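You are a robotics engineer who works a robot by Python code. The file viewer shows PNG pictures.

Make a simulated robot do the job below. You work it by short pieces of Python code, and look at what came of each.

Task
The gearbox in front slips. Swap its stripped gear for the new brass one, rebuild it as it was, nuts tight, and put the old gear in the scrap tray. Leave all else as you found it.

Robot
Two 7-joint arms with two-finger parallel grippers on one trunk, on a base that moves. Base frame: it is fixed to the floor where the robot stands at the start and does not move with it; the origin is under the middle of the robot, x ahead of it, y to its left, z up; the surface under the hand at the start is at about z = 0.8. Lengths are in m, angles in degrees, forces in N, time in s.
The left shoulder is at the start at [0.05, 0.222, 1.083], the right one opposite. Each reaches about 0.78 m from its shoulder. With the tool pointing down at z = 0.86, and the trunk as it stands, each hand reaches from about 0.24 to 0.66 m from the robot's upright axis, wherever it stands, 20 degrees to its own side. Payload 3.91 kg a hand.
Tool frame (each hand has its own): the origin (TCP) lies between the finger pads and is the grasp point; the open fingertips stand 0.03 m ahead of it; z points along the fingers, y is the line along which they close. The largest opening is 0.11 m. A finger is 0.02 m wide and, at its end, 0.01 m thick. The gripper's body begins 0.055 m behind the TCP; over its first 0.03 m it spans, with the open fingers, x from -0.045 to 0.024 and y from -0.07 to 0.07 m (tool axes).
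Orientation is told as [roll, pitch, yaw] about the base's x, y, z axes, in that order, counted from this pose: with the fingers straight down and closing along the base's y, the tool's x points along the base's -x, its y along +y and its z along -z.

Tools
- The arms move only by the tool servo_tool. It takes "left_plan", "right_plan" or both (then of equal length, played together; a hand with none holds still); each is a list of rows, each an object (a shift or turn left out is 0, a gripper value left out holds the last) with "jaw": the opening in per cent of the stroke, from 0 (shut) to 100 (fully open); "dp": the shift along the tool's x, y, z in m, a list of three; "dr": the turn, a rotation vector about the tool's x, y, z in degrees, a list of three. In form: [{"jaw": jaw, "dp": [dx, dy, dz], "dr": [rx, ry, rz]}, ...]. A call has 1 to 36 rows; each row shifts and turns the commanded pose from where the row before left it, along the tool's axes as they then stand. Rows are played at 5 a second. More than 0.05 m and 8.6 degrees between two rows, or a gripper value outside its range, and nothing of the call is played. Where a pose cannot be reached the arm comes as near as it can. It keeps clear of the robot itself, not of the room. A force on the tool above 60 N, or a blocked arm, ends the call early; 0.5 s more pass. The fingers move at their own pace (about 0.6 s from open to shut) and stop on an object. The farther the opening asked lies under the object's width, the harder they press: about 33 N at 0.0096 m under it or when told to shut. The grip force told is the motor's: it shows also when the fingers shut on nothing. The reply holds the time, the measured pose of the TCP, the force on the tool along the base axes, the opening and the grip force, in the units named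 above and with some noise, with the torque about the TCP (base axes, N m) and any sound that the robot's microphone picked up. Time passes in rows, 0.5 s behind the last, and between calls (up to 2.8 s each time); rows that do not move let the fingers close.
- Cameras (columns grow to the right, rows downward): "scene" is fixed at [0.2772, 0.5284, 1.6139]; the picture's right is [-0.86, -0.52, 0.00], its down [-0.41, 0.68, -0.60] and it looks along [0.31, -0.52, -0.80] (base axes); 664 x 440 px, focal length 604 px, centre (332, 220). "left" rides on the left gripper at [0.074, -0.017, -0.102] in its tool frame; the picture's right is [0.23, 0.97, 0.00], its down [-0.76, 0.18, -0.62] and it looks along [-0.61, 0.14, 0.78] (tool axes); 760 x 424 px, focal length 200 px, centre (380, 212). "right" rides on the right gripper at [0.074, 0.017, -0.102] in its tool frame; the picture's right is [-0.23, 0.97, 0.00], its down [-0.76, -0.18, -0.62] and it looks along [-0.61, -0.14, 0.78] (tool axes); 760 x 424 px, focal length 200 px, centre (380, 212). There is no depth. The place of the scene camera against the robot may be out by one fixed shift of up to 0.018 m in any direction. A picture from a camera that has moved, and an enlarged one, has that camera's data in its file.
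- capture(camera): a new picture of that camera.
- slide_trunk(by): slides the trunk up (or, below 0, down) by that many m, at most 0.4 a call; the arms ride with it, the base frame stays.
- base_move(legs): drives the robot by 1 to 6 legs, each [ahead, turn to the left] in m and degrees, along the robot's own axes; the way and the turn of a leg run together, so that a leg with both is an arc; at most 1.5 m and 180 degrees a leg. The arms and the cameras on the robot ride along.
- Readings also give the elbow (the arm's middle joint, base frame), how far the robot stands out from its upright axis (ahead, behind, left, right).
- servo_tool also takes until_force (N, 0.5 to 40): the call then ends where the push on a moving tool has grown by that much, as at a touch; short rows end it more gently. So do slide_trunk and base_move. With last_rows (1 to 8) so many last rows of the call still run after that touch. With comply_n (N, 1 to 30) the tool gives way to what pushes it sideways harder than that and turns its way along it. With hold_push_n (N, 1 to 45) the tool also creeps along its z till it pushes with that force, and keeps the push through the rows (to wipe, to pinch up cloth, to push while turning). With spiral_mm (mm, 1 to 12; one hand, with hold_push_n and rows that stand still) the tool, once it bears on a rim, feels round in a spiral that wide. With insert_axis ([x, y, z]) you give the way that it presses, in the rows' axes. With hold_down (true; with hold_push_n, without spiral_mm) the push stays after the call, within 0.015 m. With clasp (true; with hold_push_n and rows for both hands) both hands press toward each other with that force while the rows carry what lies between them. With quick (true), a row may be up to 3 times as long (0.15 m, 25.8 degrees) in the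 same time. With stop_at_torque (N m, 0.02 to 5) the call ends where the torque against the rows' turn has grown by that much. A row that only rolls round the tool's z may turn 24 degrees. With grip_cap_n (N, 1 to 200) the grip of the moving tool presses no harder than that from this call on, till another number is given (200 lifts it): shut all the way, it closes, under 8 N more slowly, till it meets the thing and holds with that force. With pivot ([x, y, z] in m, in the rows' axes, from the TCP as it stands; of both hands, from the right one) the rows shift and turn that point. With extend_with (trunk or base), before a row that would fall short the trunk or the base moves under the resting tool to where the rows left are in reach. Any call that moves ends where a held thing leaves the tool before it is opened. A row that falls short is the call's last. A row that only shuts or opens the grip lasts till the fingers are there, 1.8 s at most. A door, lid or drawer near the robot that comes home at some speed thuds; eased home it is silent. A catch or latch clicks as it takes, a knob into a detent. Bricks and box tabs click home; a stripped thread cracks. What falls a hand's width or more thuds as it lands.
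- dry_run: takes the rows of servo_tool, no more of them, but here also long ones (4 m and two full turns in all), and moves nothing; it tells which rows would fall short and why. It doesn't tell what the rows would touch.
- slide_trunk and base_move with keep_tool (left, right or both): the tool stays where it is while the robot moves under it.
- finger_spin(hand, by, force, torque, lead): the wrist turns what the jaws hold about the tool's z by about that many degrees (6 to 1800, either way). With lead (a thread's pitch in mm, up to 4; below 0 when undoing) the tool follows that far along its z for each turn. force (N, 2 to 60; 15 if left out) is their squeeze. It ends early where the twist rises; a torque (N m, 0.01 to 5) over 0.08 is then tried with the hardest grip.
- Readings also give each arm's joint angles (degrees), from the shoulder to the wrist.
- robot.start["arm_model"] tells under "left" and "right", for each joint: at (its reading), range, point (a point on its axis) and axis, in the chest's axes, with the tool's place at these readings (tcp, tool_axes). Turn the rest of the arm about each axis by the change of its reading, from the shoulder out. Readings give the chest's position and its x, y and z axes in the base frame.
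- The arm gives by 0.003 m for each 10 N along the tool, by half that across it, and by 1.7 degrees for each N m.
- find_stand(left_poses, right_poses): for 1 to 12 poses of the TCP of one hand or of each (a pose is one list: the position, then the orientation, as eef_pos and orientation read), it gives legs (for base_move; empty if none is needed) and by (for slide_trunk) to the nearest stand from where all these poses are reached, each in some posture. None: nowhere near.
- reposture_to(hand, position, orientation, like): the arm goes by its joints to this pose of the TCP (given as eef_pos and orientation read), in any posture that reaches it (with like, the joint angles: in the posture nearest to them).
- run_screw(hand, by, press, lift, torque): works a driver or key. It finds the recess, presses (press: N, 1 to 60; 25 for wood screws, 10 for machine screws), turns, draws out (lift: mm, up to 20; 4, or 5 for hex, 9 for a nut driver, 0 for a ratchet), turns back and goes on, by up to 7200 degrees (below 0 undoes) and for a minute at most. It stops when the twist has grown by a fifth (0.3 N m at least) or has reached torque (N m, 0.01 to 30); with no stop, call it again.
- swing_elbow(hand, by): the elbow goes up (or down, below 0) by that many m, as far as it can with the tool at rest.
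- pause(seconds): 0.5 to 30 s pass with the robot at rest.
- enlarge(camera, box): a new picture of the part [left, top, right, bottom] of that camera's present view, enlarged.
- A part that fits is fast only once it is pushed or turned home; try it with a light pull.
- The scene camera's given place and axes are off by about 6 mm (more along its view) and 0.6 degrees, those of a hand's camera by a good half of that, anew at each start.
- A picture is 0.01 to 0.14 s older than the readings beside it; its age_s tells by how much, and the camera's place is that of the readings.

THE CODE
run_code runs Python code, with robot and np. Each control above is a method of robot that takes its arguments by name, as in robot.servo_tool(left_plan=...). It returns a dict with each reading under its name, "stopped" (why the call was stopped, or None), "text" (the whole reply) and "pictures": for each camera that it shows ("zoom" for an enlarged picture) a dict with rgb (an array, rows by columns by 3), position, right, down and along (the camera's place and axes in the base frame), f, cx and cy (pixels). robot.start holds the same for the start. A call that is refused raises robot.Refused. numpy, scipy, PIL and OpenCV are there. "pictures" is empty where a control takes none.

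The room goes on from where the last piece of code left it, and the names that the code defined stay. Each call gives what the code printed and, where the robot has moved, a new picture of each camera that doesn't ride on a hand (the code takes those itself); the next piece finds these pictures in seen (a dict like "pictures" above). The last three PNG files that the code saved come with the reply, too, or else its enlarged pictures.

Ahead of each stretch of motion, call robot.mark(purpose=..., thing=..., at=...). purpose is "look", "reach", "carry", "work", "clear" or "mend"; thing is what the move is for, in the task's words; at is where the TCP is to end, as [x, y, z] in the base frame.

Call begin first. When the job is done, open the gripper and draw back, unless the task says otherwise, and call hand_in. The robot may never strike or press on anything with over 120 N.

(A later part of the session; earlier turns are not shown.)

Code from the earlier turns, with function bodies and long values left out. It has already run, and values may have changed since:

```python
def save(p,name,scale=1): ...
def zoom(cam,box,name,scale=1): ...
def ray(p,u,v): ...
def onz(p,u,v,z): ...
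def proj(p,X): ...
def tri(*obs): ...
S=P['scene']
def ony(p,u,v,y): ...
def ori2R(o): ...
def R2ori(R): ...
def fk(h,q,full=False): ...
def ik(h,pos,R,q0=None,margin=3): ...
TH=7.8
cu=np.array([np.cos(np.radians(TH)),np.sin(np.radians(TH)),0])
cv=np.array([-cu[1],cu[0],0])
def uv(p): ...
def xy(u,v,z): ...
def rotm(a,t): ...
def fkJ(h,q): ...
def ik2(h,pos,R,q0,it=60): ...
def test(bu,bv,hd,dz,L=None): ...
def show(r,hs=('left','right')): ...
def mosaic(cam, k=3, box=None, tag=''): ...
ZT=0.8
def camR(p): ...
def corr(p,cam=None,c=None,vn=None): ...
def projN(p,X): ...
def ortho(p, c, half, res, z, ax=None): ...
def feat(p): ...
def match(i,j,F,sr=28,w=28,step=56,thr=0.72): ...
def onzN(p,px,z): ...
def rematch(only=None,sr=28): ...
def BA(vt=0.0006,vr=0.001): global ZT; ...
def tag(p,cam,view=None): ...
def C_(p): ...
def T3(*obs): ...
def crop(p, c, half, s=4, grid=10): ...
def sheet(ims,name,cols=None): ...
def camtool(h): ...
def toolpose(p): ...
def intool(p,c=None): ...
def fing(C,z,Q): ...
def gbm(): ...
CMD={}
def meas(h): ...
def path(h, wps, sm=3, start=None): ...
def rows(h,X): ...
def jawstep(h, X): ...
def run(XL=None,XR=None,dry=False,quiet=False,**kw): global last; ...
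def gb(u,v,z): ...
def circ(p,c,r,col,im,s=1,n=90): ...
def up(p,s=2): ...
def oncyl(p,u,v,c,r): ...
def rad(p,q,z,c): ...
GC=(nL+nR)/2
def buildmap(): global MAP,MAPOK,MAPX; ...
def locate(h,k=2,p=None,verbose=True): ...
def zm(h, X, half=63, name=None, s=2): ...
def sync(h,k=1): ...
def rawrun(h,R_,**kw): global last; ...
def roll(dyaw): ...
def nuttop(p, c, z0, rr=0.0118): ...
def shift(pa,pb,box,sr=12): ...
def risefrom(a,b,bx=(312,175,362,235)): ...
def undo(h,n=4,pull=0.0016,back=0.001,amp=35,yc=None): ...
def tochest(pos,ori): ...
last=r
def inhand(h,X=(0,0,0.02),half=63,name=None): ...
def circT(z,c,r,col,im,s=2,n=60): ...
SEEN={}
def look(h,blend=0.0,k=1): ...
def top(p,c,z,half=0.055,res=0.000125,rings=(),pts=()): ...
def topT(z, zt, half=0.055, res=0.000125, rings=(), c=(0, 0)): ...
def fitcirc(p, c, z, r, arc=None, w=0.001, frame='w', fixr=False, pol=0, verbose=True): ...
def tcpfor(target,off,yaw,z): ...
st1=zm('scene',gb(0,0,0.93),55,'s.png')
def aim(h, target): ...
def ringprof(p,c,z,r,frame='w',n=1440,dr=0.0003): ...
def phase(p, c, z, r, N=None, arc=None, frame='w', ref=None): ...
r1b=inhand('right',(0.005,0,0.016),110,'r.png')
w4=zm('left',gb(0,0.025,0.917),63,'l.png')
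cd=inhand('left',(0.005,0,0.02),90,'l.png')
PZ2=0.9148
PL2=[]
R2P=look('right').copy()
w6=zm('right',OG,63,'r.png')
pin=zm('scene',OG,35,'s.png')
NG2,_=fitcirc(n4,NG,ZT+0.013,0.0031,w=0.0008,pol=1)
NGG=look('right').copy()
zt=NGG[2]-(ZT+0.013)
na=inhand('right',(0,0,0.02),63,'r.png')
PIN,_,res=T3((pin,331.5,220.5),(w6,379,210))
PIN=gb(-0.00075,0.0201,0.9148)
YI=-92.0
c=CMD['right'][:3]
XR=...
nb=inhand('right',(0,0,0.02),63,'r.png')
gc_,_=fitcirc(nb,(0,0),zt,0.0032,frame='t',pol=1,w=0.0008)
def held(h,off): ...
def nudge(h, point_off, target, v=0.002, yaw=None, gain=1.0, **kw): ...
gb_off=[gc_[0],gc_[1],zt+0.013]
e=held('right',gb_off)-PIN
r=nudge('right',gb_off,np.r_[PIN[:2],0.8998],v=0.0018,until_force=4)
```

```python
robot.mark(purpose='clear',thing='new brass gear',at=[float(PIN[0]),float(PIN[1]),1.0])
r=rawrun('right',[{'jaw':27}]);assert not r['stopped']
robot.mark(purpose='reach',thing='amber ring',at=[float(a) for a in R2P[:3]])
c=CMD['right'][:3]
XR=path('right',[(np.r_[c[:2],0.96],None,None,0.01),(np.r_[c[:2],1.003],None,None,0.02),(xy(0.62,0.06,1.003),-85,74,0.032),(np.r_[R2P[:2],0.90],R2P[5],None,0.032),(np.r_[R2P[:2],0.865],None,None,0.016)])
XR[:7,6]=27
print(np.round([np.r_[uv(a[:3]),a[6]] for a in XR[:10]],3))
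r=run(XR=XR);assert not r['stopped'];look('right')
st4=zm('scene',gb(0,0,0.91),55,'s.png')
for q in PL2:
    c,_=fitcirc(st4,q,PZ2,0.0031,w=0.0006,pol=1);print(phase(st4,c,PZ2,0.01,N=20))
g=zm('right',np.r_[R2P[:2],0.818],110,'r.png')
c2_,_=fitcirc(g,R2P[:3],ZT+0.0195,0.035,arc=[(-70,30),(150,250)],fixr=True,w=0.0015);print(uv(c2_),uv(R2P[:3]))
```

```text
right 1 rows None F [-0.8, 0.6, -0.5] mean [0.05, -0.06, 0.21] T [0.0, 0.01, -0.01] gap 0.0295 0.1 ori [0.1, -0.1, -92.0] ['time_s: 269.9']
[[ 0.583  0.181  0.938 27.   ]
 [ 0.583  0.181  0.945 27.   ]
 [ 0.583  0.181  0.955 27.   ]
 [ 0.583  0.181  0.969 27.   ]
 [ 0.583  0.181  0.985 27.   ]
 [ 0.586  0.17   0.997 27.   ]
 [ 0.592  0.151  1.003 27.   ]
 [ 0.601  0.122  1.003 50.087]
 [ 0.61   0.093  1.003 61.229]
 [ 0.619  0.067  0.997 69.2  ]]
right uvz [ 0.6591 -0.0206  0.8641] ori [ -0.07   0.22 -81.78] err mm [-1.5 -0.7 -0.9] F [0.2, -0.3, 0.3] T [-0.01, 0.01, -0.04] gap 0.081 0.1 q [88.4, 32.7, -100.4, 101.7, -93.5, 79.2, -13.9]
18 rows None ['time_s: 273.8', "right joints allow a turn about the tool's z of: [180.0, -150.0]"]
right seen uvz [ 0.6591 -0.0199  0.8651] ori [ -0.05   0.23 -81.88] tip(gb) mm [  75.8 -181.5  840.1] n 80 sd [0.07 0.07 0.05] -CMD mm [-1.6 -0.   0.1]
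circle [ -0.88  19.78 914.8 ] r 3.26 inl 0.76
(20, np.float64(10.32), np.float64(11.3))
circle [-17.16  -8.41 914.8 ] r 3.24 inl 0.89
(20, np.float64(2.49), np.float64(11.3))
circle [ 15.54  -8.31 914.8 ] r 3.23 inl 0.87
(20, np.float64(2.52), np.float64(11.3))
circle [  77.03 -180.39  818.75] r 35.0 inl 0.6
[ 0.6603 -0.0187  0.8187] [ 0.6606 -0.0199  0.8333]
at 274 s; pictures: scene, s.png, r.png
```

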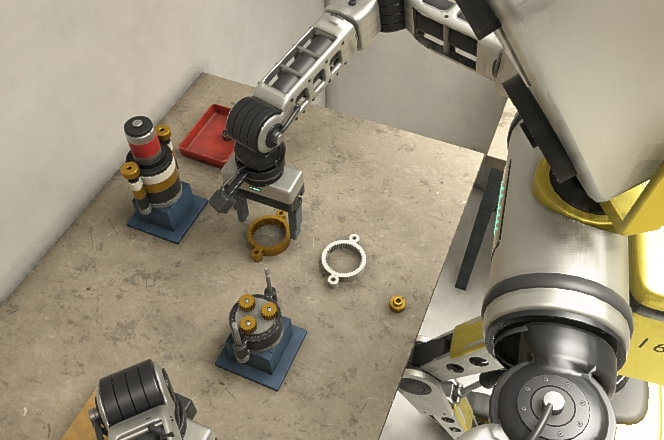

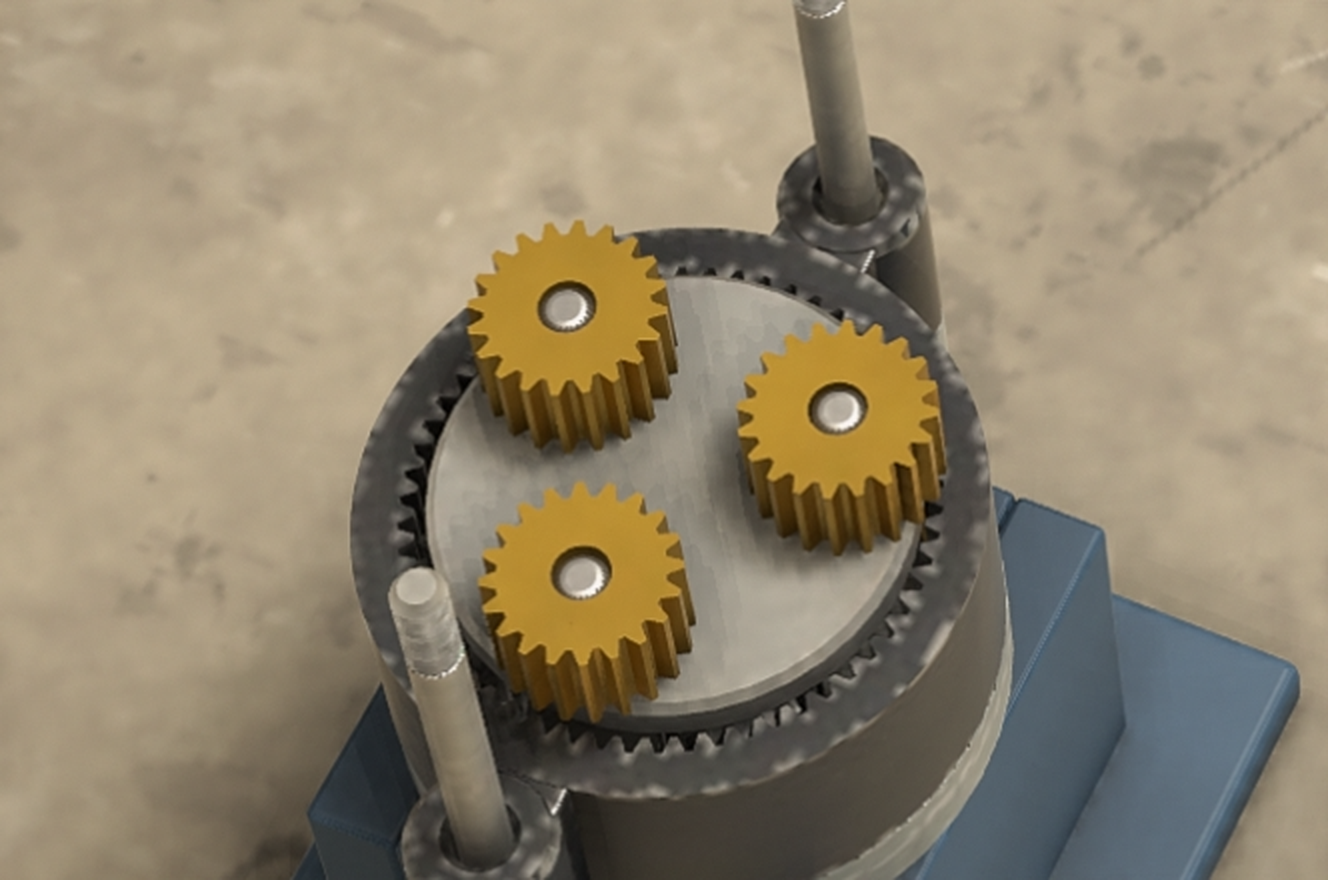

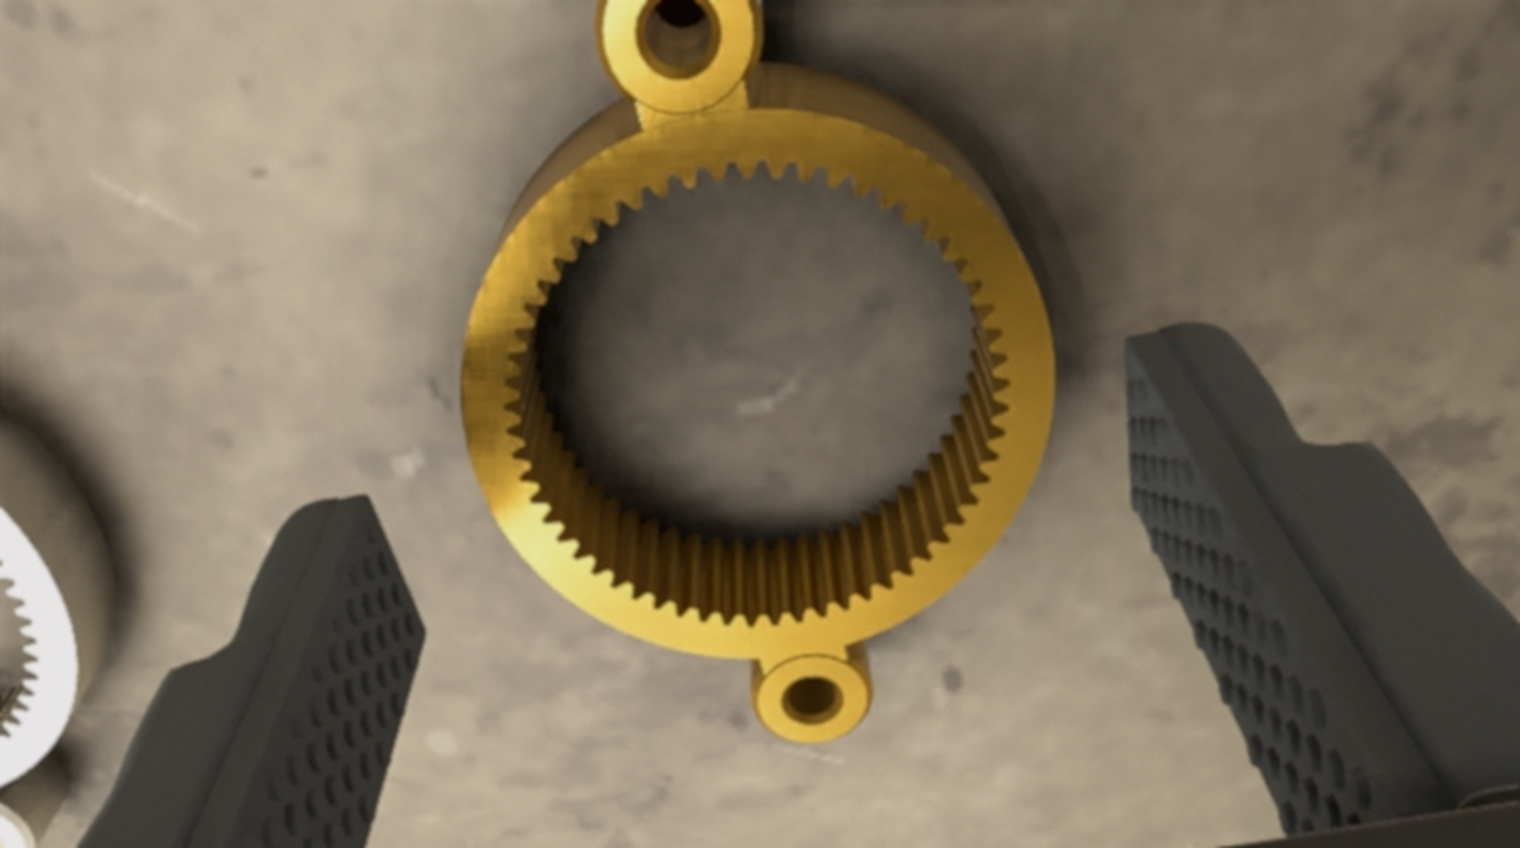

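```python
RodL,_,res=T3((w6,299,187.5),(pin,203,230.5),(w4,442.5,149));print('rod L',uv(RodL-GC)*1e3,res)
RodR,_,res=T3((r1b,419,384),(cd,325,373),(st1,413,7));print('rod R',uv(RodR-GC)*1e3,res)
r=run(XR=path('right',[(aim('right',np.r_[c2_[:2],0.8333]),None,None,0.007)],sm=2),until_force=4);look('right',1.0 if r['stopped'] else 0)
assert SEEN['right'][2]<0.836
r=rawrun('right',[{'jaw':56.5},{}]);assert not r['stopped'];R2G2=look('right').copy()
zt2=R2G2[2]-(ZT+0.0195)
def ears(h,zt,r=0.0047,pol=1):
    o=[];ims=[]
    for sx in (1,-1):
        z=inhand(h,(sx*0.043,0,zt),63);c,_=fitcirc(z,(sx*0.043,0),zt,r,frame='t',w=0.0013,pol=pol);o.append(c)
        ims.append(topT(z,zt,0.012,0.00005,rings=((_,c[0],c[1]),),c=(sx*0.043,0)))
    sheet(ims,'e.png');a,b=o;print('mid',(a+b)/2*1e3,'span',np.linalg.norm(a-b)*1e3,'angle',np.degrees(np.arctan2((a-b)[1],(a-b)[0])));return a,b
eA,eB=ears('right',zt2)
```

```text
rod L [  0.9703  43.5184 951.7136] [array([-0.7,  0.3]), array([-0.5,  1.3]), array([0.2, 1.7])]
rod R [ -0.1434 -42.2991 951.9395] [array([0.8, 0.6]), array([-0.1,  0.2]), array([0.3, 1.3])]
right uvz [ 0.6606 -0.0197  0.8332] ori [  0.03   0.22 -81.84] err mm [-1.2 -1.   0. ] F [-0.8, 0.7, -0.4] T [0.0, 0.02, -0.03] gap 0.081 0.1 q [85.0, 31.6, -102.0, 99.4, -96.7, 76.2, -14.3]
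6 rows None ['time_s: 275.7', "right joints allow a turn about the tool's z of: [190.0, -150.0]"]
right seen uvz [ 0.6607 -0.0189  0.8334] ori [ -0.02   0.24 -81.88] tip(gb) mm [  77.5 -180.5  808.4] n 61 sd [0.06 0.06 0.05] -CMD mm [-1.1 -0.2  0.2]
right 2 rows None F [0.4, 0.1, -0.1] mean [-0.04, -0.07, 0.52] T [-0.09, -0.04, 0.0] gap 0.0686 21.3 ori [-0.1, 0.1, -81.9] ['time_s: 276.4']
right seen uvz [ 0.6608 -0.019   0.8333] ori [ -0.04   0.22 -81.89] tip(gb) mm [  77.6 -180.6  808.3] n 63 sd [0.06 0.06 0.05] -CMD mm [-1.  -0.3  0.2]
circle [42.92  0.81 14.6 ] r 4.32 inl 1.0
circle [-42.98  -1.    14.6 ] r 4.3 inl 0.93
mid [-0.0316 -0.0938 14.5976] span 85.92008979294668 angle 1.203687201694944
at 276 s; pictures: scene, e.png
```

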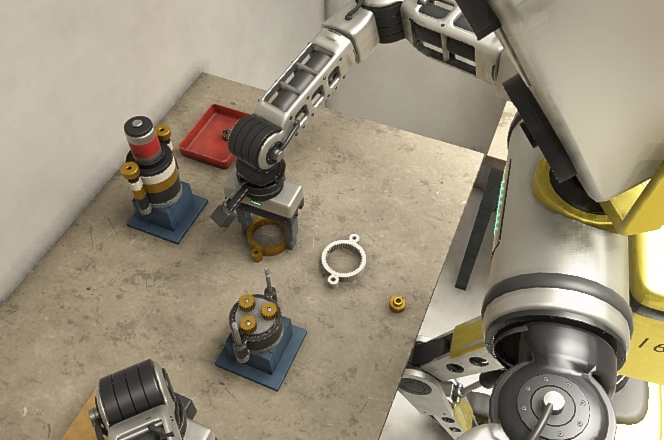

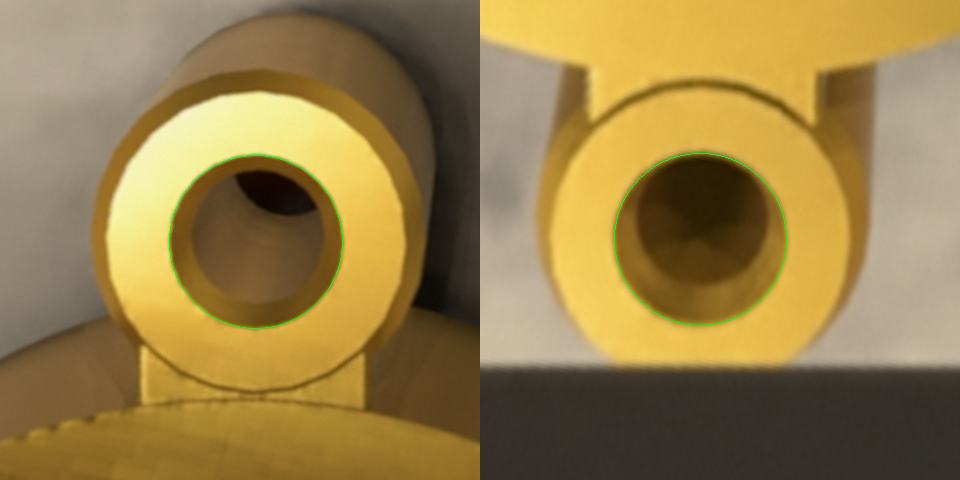

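```python
RM=gb(0.0003,0.00065,0);RANG=TH+90-0.74
def earyaw(a,b):return RANG-180+np.degrees(np.arctan2((a-b)[1],(a-b)[0]))
Y2=earyaw(eA,eB);off2=(eA+eB)/2+[0,0,0.0195];print(Y2,off2)
robot.mark(purpose='carry',thing='amber ring',at=[float(RM[0]),float(RM[1]),0.9303])
c=CMD['right'][:3]
XR=path('right',[(np.r_[c[:2],0.87],None,None,0.012),(xy(0.625,0.045,1.01),Y2,None,0.024),(np.r_[RM[:2],1.015]-0.012*cv,Y2,None,0.022),(np.r_[RM[:2],1.008],Y2,None,0.01),(np.r_[RM[:2],0.994],Y2,None,0.006)])
print(len(XR));r=run(XR=XR);assert not r['stopped'];look('right')
eA,eB=ears('right',zt2);Y2=earyaw(eA,eB);off2=(eA+eB)/2+[0,0,0.0195]
r=nudge('right',off2,np.r_[RM[:2],0.9535],v=0.002,yaw=Y2,until_force=4);print(Y2)
s_=zm('scene',gb(0,0.01,0.95),55,'s.png')
```

```text
-81.73631279830505 [-0.     -0.0001  0.0341]
21
right uvz [0.6411 0.0158 0.9536] ori [ -0.05   0.27 -81.87] err mm [  57.5 -146.5  -40.4] F [0.2, -0.3, -0.6] T [0.0, 0.05, -0.01] gap 0.062 0.2 q [95.9, 27.6, -92.9, 102.8, -84.9, 88.6, -8.3]
21 rows stopped in row 10 (right hand): the held thing left the tool; the commanded pose is now the measured one ['time_s: 278.7', "right joints allow a turn about the tool's z of: [180.0, -160.0]", 'heard: thud', 'stopped in row 10 (right hand): the held thing left the tool; the commanded pose is now the measured one']
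Traceback (most recent call last):
  File "code78", line 8, in <module>
    print(len(XR));r=run(XR=XR);assert not r['stopped'];look('right')
                                       ^^^^^^^^^^^^^^^^
AssertionError
at 279 s; pictures: scene
```

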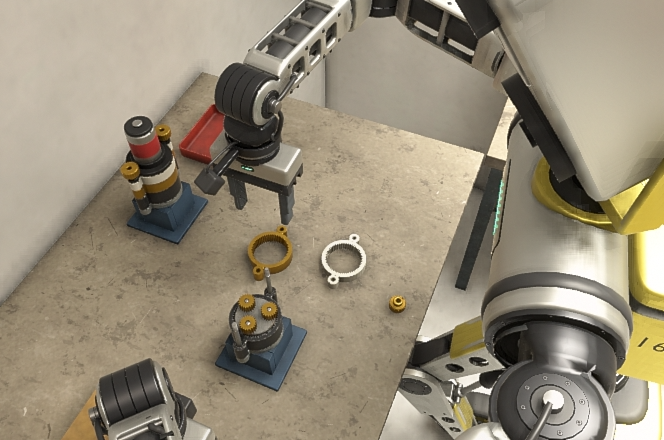

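```python
look('right',1.0)
p0=onz(corr(dict(S,cam='scene')),270,250,0.8187);print(uv(p0))
g=zm('right',p0,110,'r.png');s_=zm('scene',p0,55,'s.png')
top(g,p0,0.8187,half=0.065,res=0.00015).save('t.png')
print(last['left_finger_gap'],last['left_force'])
```

```text
right seen uvz [0.6414 0.0164 0.9519] ori [ -0.08   0.26 -81.9 ] tip(gb) mm [  58.1 -145.2  926.9] n 149 sd [0.08 0.1  0.06] -CMD mm [ 0.3  0.6 -1.6]
[0.6428 0.0124 0.8187]
0.0533 [0.4, -0.2, -1.1]
at 279 s; pictures: r.png, s.png, t.png
```

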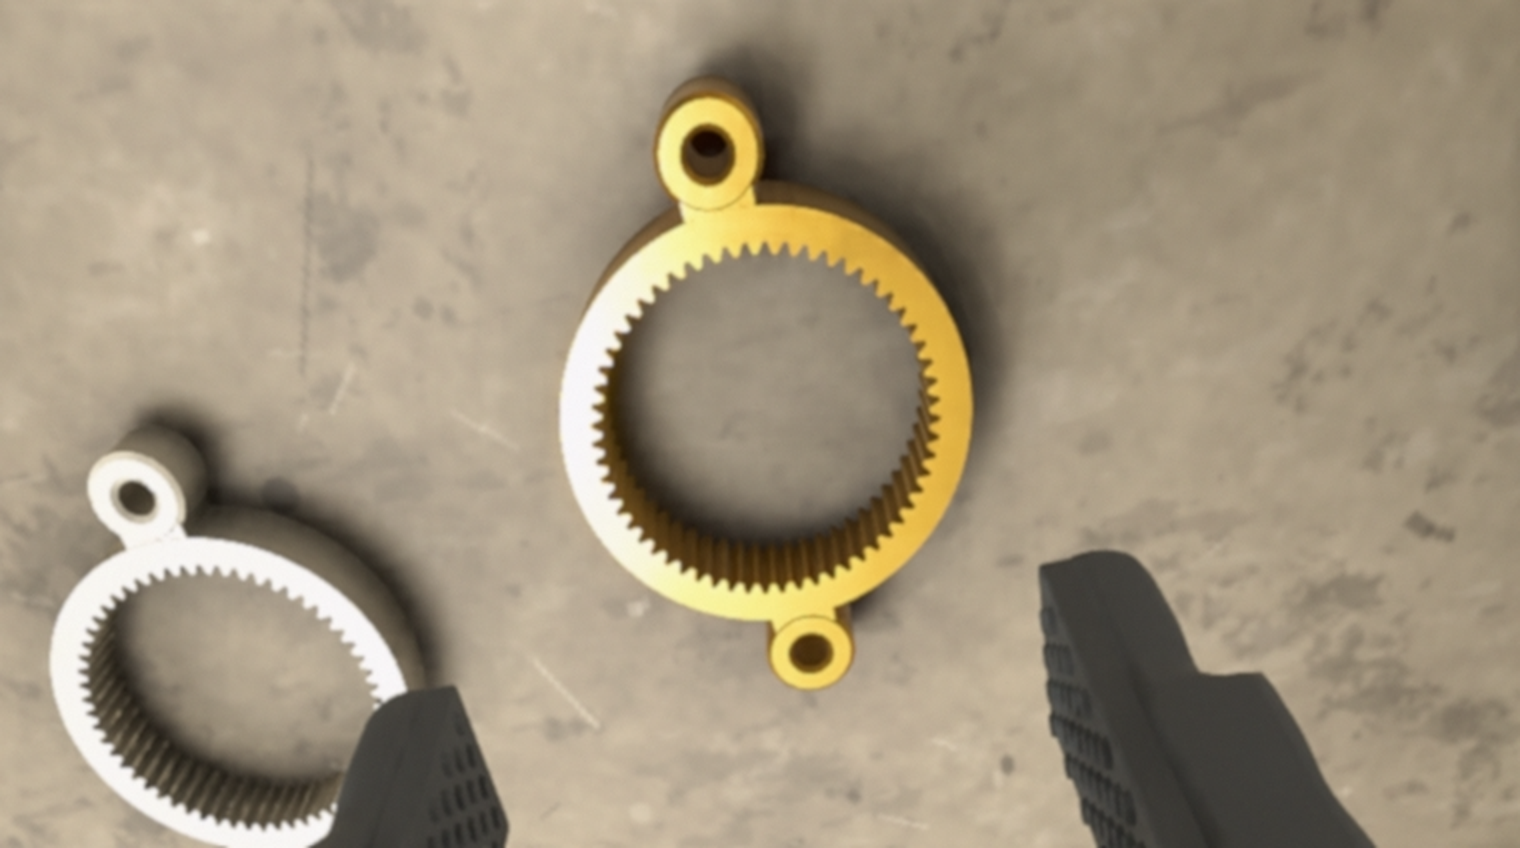

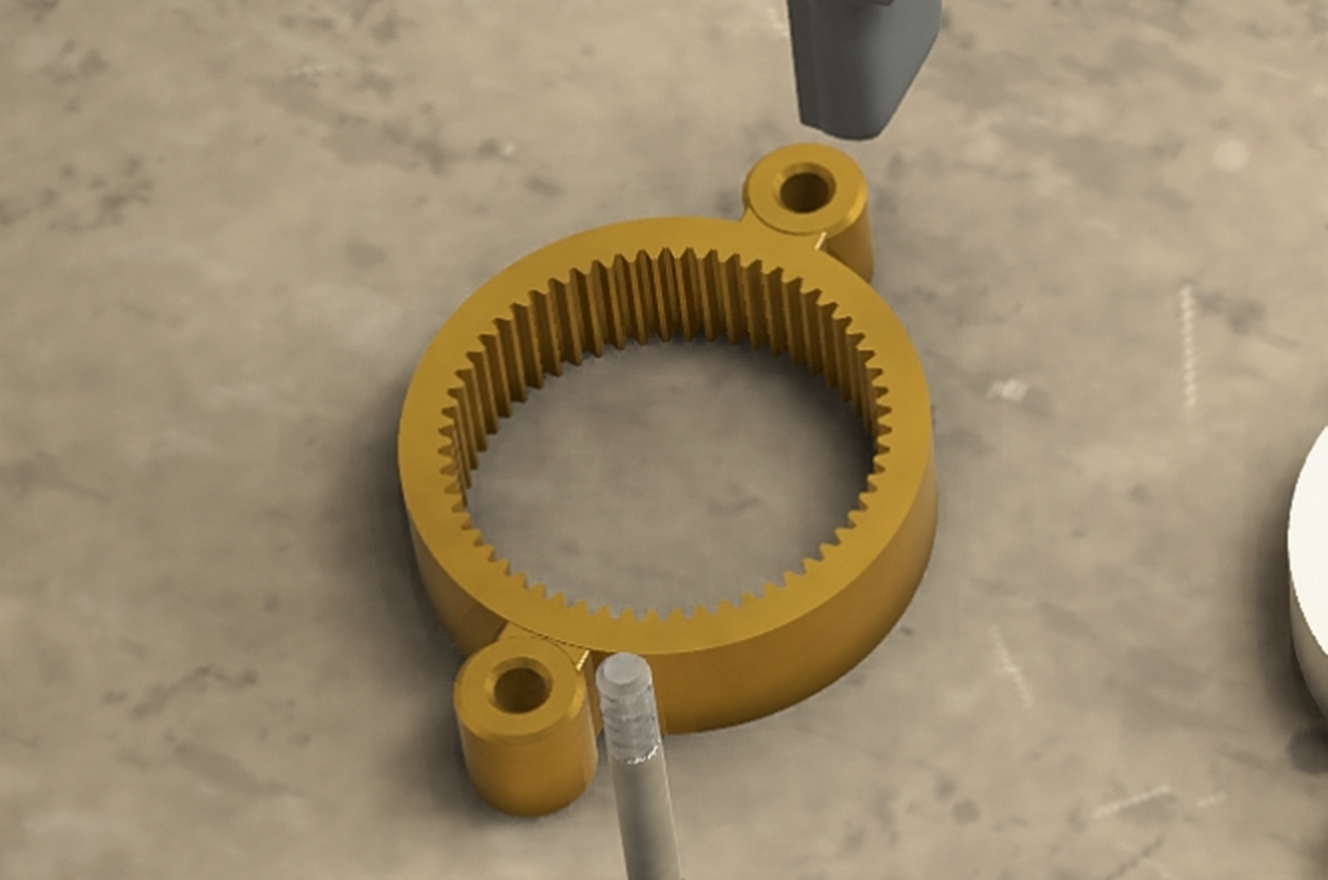

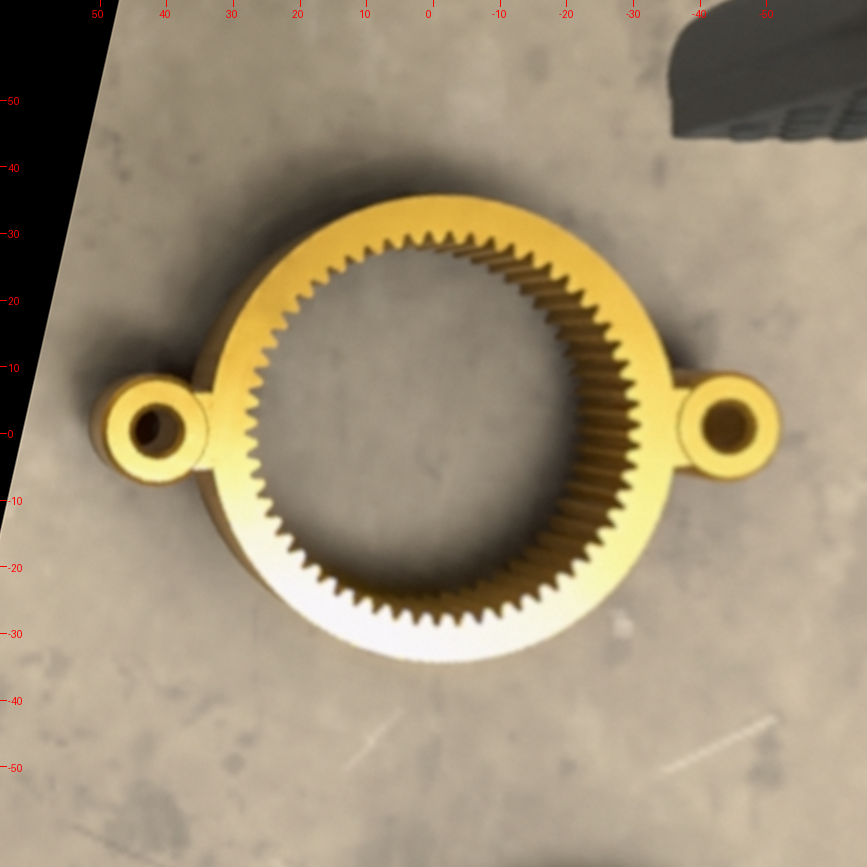

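```python
c3,_=fitcirc(g,p0+0.0007*cu-0.0016*cv,ZT+0.0195,0.035,arc=[(-70,10),(150,250)],fixr=True,w=0.001);print(uv(c3))
robot.mark(purpose='mend',thing='amber ring',at=[float(c3[0]),float(c3[1]),0.8325])
r=run(XR=path('right',[(np.r_[c3[:2],0.865],-81.5,75,0.025),(np.r_[c3[:2],0.842],None,None,0.012)],sm=2));assert not r['stopped'];look('right')
r=run(XR=path('right',[(aim('right',np.r_[c3[:2],0.8322]),None,None,0.004)],sm=1),until_force=4);look('right',1.0 if r['stopped'] else 0)
assert SEEN['right'][2]<0.835
r=rawrun('right',[{'jaw':45},{}]);assert not r['stopped'];R2G2=look('right').copy()
zt2=R2G2[2]-(ZT+0.0195)
eA,eB=ears('right',zt2,r=0.0043)
```

```text
circle [  60.21 -150.77  818.75] r 35.0 inl 0.54
[0.6435 0.0109 0.8187]
right uvz [0.6426 0.0108 0.8425] ori [ -0.13   0.06 -81.33] err mm [-0.8 -0.1  0.5] F [-0.6, 0.5, 0.2] T [-0.01, 0.03, 0.03] gap 0.082 0.1 q [84.6, 27.3, -100.2, 100.4, -97.0, 78.5, -9.6]
7 rows None ['time_s: 280.5', "right joints allow a turn about the tool's z of: [180.0, -160.0]"]
right seen uvz [0.6436 0.0111 0.8417] ori [ -0.08   0.13 -81.37] tip(gb) mm [  60.3 -150.5  816.7] n 66 sd [0.07 0.07 0.05] -CMD mm [ 0.1  0.2 -0.3]
right uvz [0.6433 0.0106 0.8318] ori [ -0.09   0.1  -81.33] err mm [-0.1 -0.1 -0.7] F [-0.4, -0.2, 0.1] T [0.03, 0.0, 0.01] gap 0.082 0.1 q [83.6, 27.1, -100.7, 100.0, -98.0, 77.6, -9.6]
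3 rows None ['time_s: 281.5', "right joints allow a turn about the tool's z of: [180.0, -160.0]"]
right seen uvz [0.6431 0.0109 0.8321] ori [ -0.11   0.16 -81.4 ] tip(gb) mm [  59.8 -150.7  807.1] n 63 sd [0.08 0.08 0.05] -CMD mm [-0.2  0.2 -0.4]
right 2 rows None F [0.5, 0.6, -0.5] mean [0.05, -0.13, 0.18] T [-0.02, 0.04, -0.02] gap 0.0684 32.6 ori [-0.2, 0.0, -81.3] ['time_s: 282.3']
right seen uvz [0.643  0.0109 0.832 ] ori [ -0.12   0.17 -81.4 ] tip(gb) mm [  59.7 -150.7  807. ] n 66 sd [0.08 0.08 0.05] -CMD mm [-0.3  0.2 -0.5]
circle [42.8   0.16 13.28] r 4.32 inl 1.0
circle [-43.06  -0.38  13.28] r 4.29 inl 0.94
mid [-0.1274 -0.1134 13.2758] span 85.86052487801837 angle 0.35962975218947457
at 282 s; pictures: scene, e.png
```

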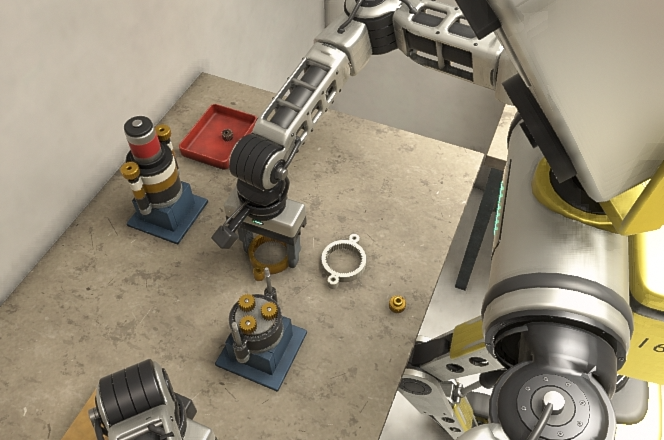

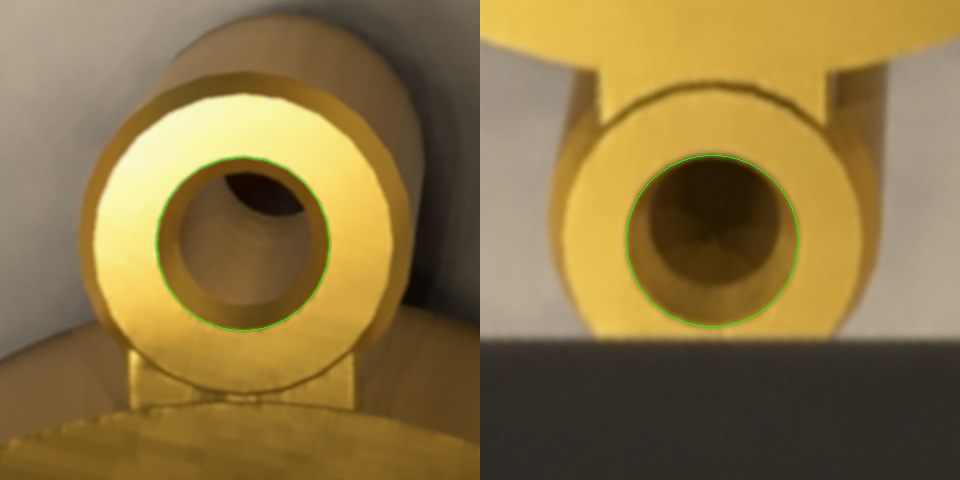

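```python
Y2=earyaw(eA,eB);off2=(eA+eB)/2+[0,0,0.0195]
robot.mark(purpose='carry',thing='amber ring',at=[float(RM[0]),float(RM[1]),0.929])
c=CMD['right'][:3]
XR=path('right',[(np.r_[c[:2],0.86],None,None,0.004),(xy(0.63,0.035,1.0),Y2,None,0.018),(xy(0.615,0.075,1.01),Y2,None,0.018),(np.r_[RM[:2],1.01]-0.01*cv,Y2,None,0.018),(np.r_[RM[:2],1.004],Y2,None,0.01),(np.r_[RM[:2],0.992],Y2,None,0.006)])
print(len(XR));r=run(XR=XR);assert not r['stopped'];look('right')
eA,eB=ears('right',zt2,r=0.0043);Y2=earyaw(eA,eB);off2=(eA+eB)/2+[0,0,0.0195]
r=nudge('right',off2,np.r_[RM[:2],0.9535],v=0.002,yaw=Y2,until_force=4);print(Y2)
s_=zm('scene',gb(0,0.01,0.95),55,'s.png')
```

```text
28
right uvz [0.5825 0.1608 0.9915] ori [  0.27   0.3  -82.29] err mm [-1.  -1.6 -0.5] F [0.0, 0.3, -1.7] T [0.01, -0.03, -0.02] gap 0.0684 33.5 q [100.4, 0.5, -89.4, 88.0, -79.9, 91.0, 4.9]
28 rows None ['time_s: 288.2', "right joints allow a turn about the tool's z of: [170.0, -170.0]"]
right seen uvz [0.5837 0.1623 0.9914] ori [  0.26   0.24 -82.46] tip(gb) mm [  0.5   0.8 966.4] n 204 sd [0.07 0.12 0.05] -CMD mm [ 0.1  0.  -0.6]
circle [42.8   0.16 13.28] r 4.32 inl 1.0
circle [-43.05  -0.38  13.28] r 4.3 inl 0.91
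mid [-0.1239 -0.1137 13.2758] span 85.8569712266012 angle 0.3619042469690041
right uvz [0.5822 0.1621 0.9868] ori [ -0.15  -0.03 -82.33] err mm [-1.4 -0.3 -0.1] F [0.8, 0.2, -2.8] T [0.0, 0.0, 0.0] gap 0.0684 32.7 q [99.8, 0.4, -89.7, 87.9, -80.0, 90.8, 4.7]
3 rows None ['time_s: 289.1', "right joints allow a turn about the tool's z of: [170.0, -170.0]"]
right seen uvz [0.5829 0.1623 0.9863] ori [ -0.21   0.   -82.42] tip(gb) mm [ -0.4   0.6 961.3] n 209 sd [0.07 0.12 0.05] -CMD mm [-0.6 -0.2 -0.6]
  held point [ -0.54   0.45 953.5 ] wanted [  0.3    0.65 953.5 ]
-82.578095753031
at 289 s; pictures: scene, e.png, s.png
```

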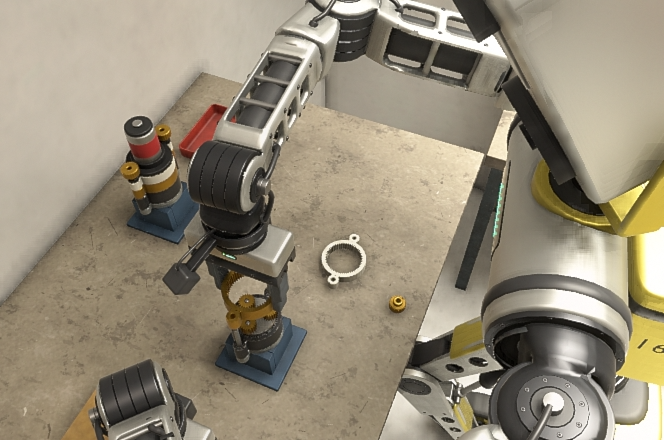

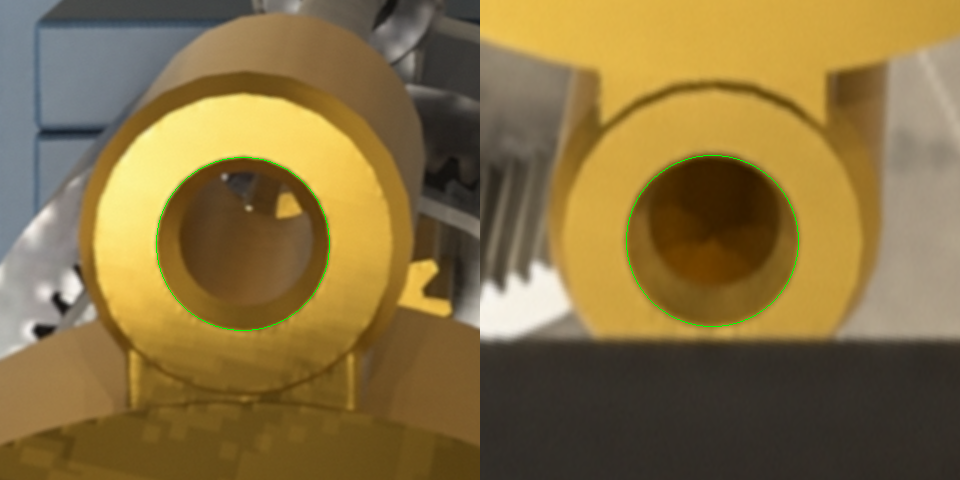

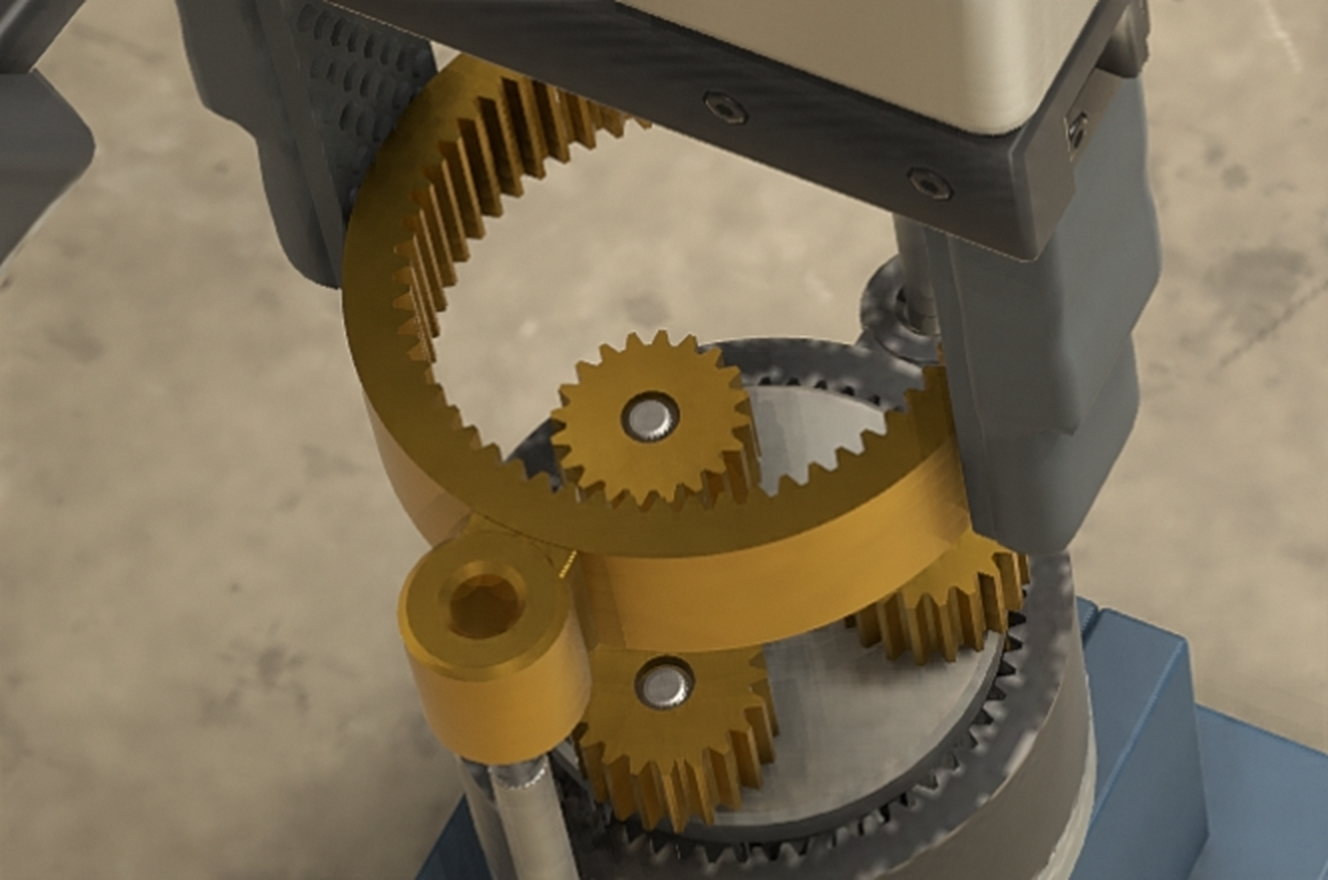

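```python
c=CMD['right'][:3]+0.0007*cu+0.0001*cv
r=run(XR=path('right',[(c+[0,0,-0.001],None,None,0.001),(c+[0,0,-0.007],None,None,0.0015),(c+[0,0,-0.0365],None,None,0.004)],sm=1),until_force=6);look('right',1.0 if r['stopped'] else 0)
print(uv(held('right',off2)-GC)*1e3)
g=inhand('right',(0.008,0,0.014),120,'r.png')
```

```text
right uvz [0.5836 0.1614 0.949 ] ori [ -0.15   0.02 -82.34] err mm [-0.7 -1.1 -1.4] F [0.4, 0.2, -2.6] T [0.02, 0.01, 0.0] gap 0.0684 32.9 q [96.4, 0.4, -92.9, 88.7, -83.3, 87.4, 5.2]
13 rows None ['time_s: 292.1', "right joints allow a turn about the tool's z of: [170.0, -170.0]"]
right seen uvz [0.5837 0.1622 0.9491] ori [ -0.21  -0.03 -82.45] tip(gb) mm [  0.3   0.5 924.1] n 183 sd [0.06 0.11 0.04] -CMD mm [-0.6 -0.3 -1.3]
[  0.1671   0.4167 916.3204]
at 292 s; pictures: scene, r.png
```

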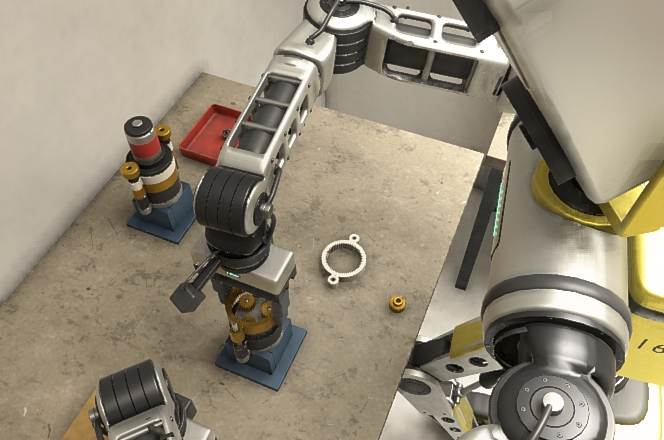

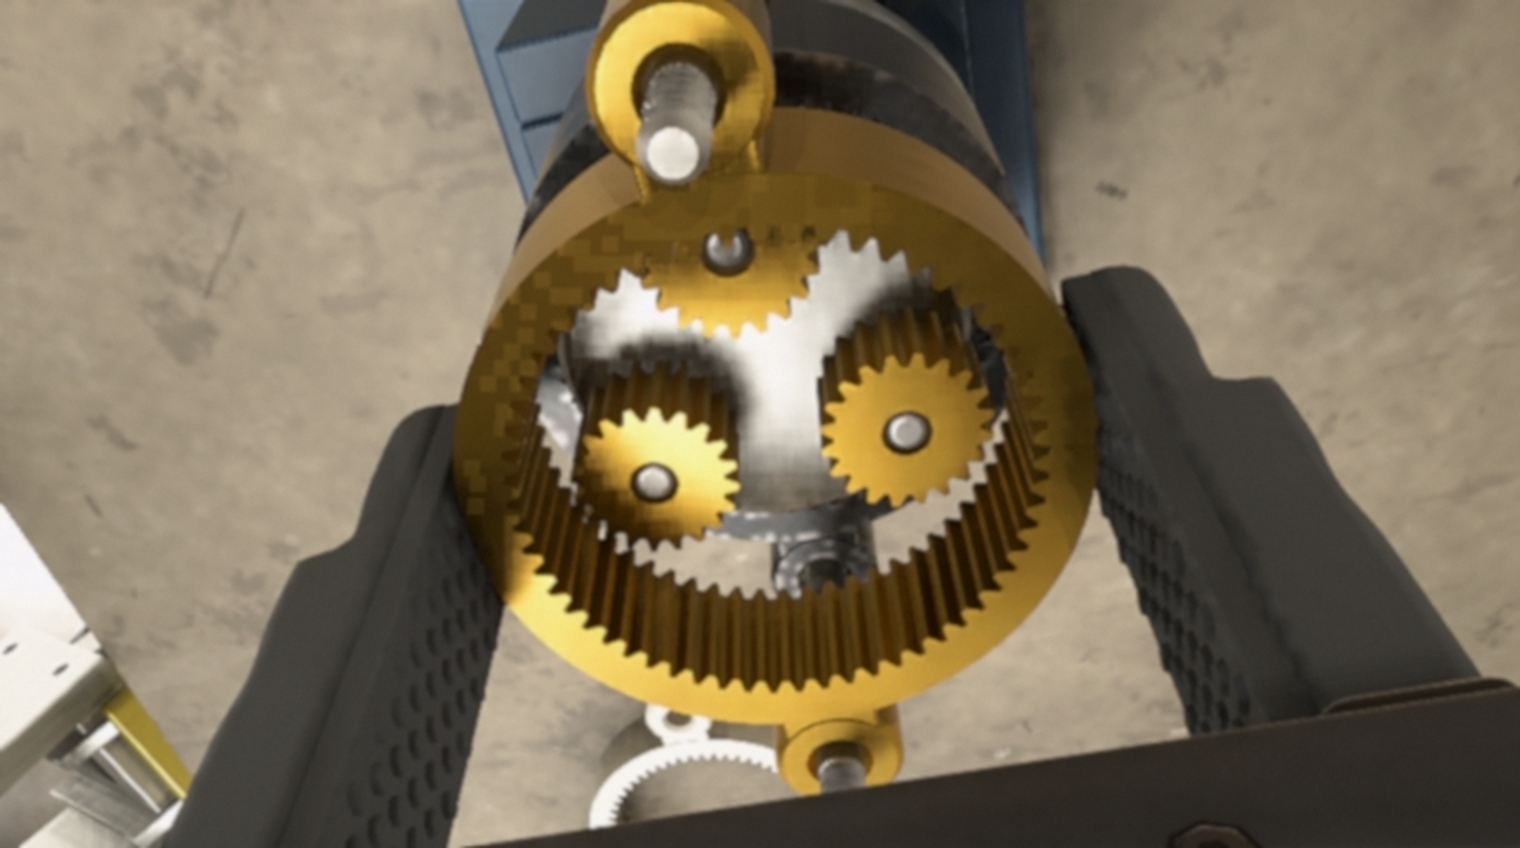

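```python
import inspect
look('right',0)
print(uv(held('right',off2)-GC)*1e3, SEEN['right'])
z=inhand('right',(0,0,0.03),110,'a.png')
z=zm('scene',gb(0,0,0.91),60,'b.png')
```

```text
right seen uvz [0.5837 0.1622 0.9491] ori [ -0.22  -0.01 -82.45] tip(gb) mm [  0.3   0.5 924.1] n 180 sd [0.07 0.11 0.05] -CMD mm [-0.6 -0.4 -1.3]
[  0.1978   0.3784 916.3231] [  0.5563   0.2399   0.9491  -0.2163  -0.0119 -82.448 ]
at 292 s; pictures: a.png, b.png
```

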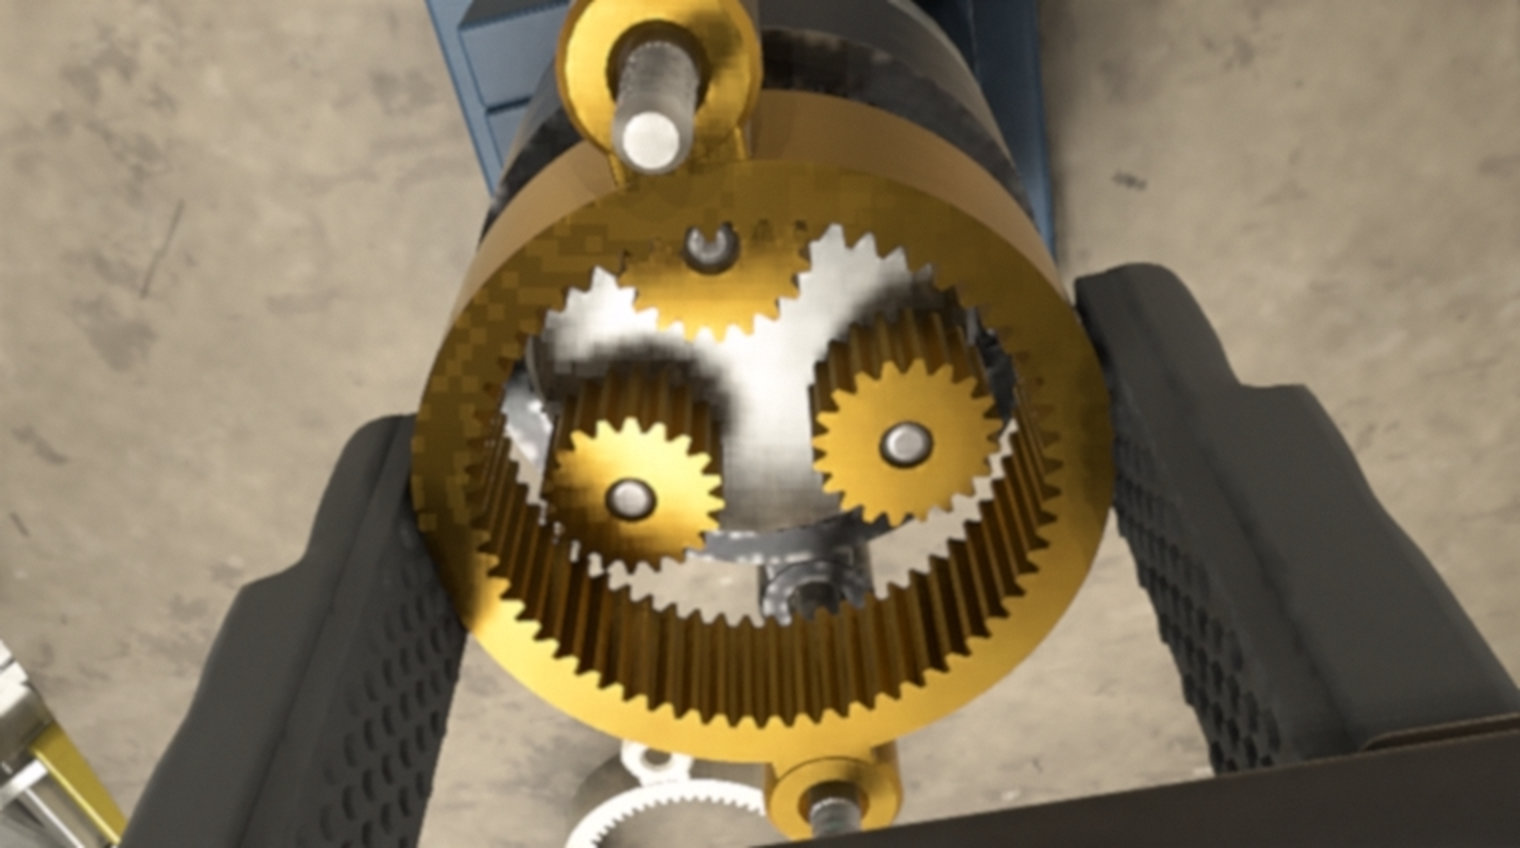

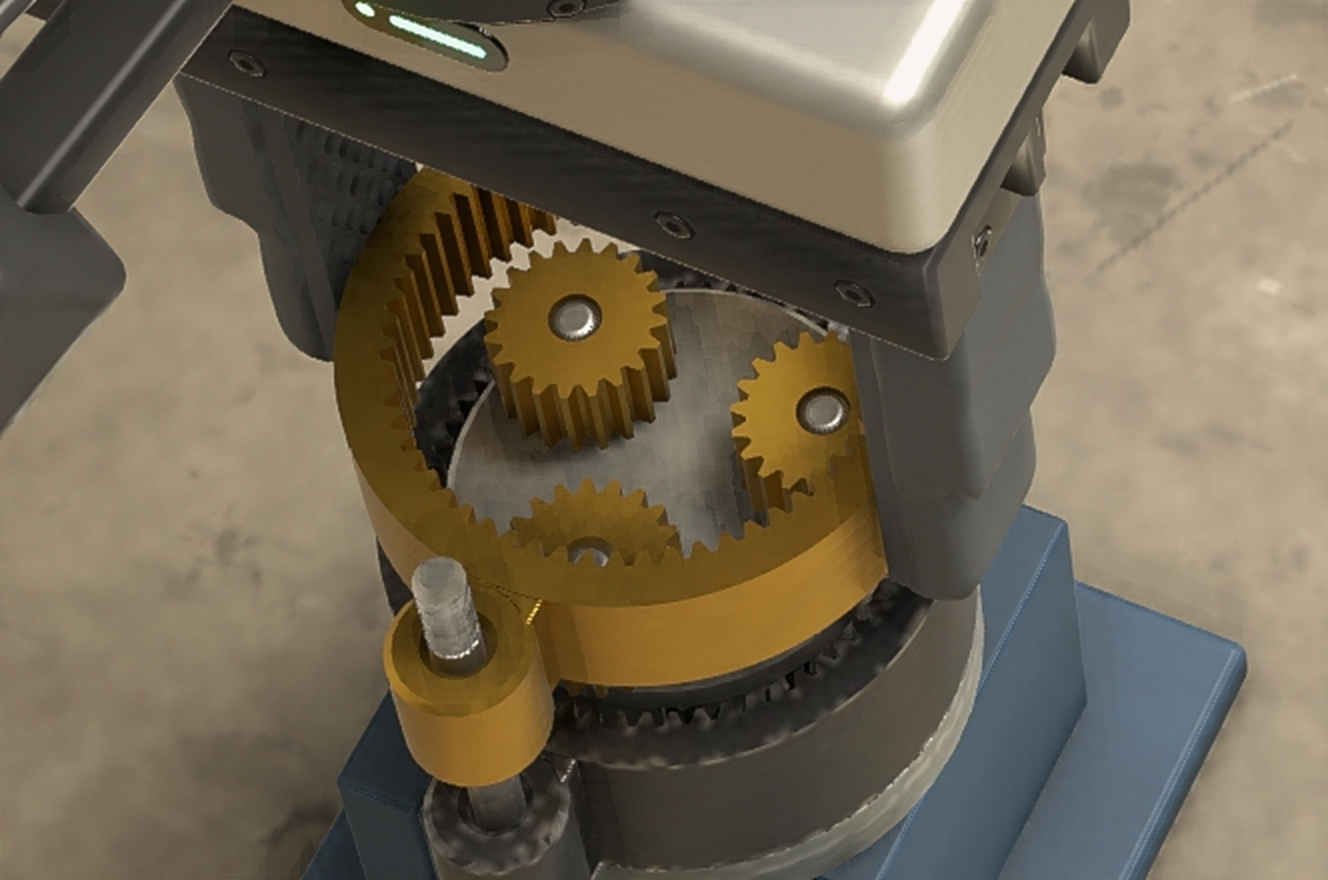

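```python
tgt=gb(0.0001,0.0006,0.8958)
robot.mark(purpose='carry',thing='amber ring gear',at=[float(x) for x in tgt+np.array([0,0,0.0328])])
r=nudge('right',off2,tgt,v=0.002,until_force=6)
z=inhand('right',(0,0,0.03),110,'a.png')
z=zm('scene',gb(0,0,0.91),60,'b.png')
```

```text
right uvz [0.5827 0.1593 0.9291] ori [ -0.23   0.02 -82.36] err mm [-1.4 -3.5 -0.7] F [1.0, -1.0, -0.5] T [0.05, -0.02, 0.01] gap 0.0684 32.7 q [94.5, 0.5, -94.6, 89.0, -85.2, 85.5, 5.4]
11 rows None ['time_s: 294.5', "right joints allow a turn about the tool's z of: [170.0, -170.0]"]
right seen uvz [0.5837 0.1617 0.9294] ori [ -0.22   0.02 -82.45] tip(gb) mm [  0.4   0.1 904.4] n 172 sd [0.06 0.11 0.04] -CMD mm [-0.4 -1.  -0.5]
  held point [  0.25  -0.05 896.64] wanted [  0.1   0.6 895.8]
at 295 s; pictures: scene, a.png, b.png
```

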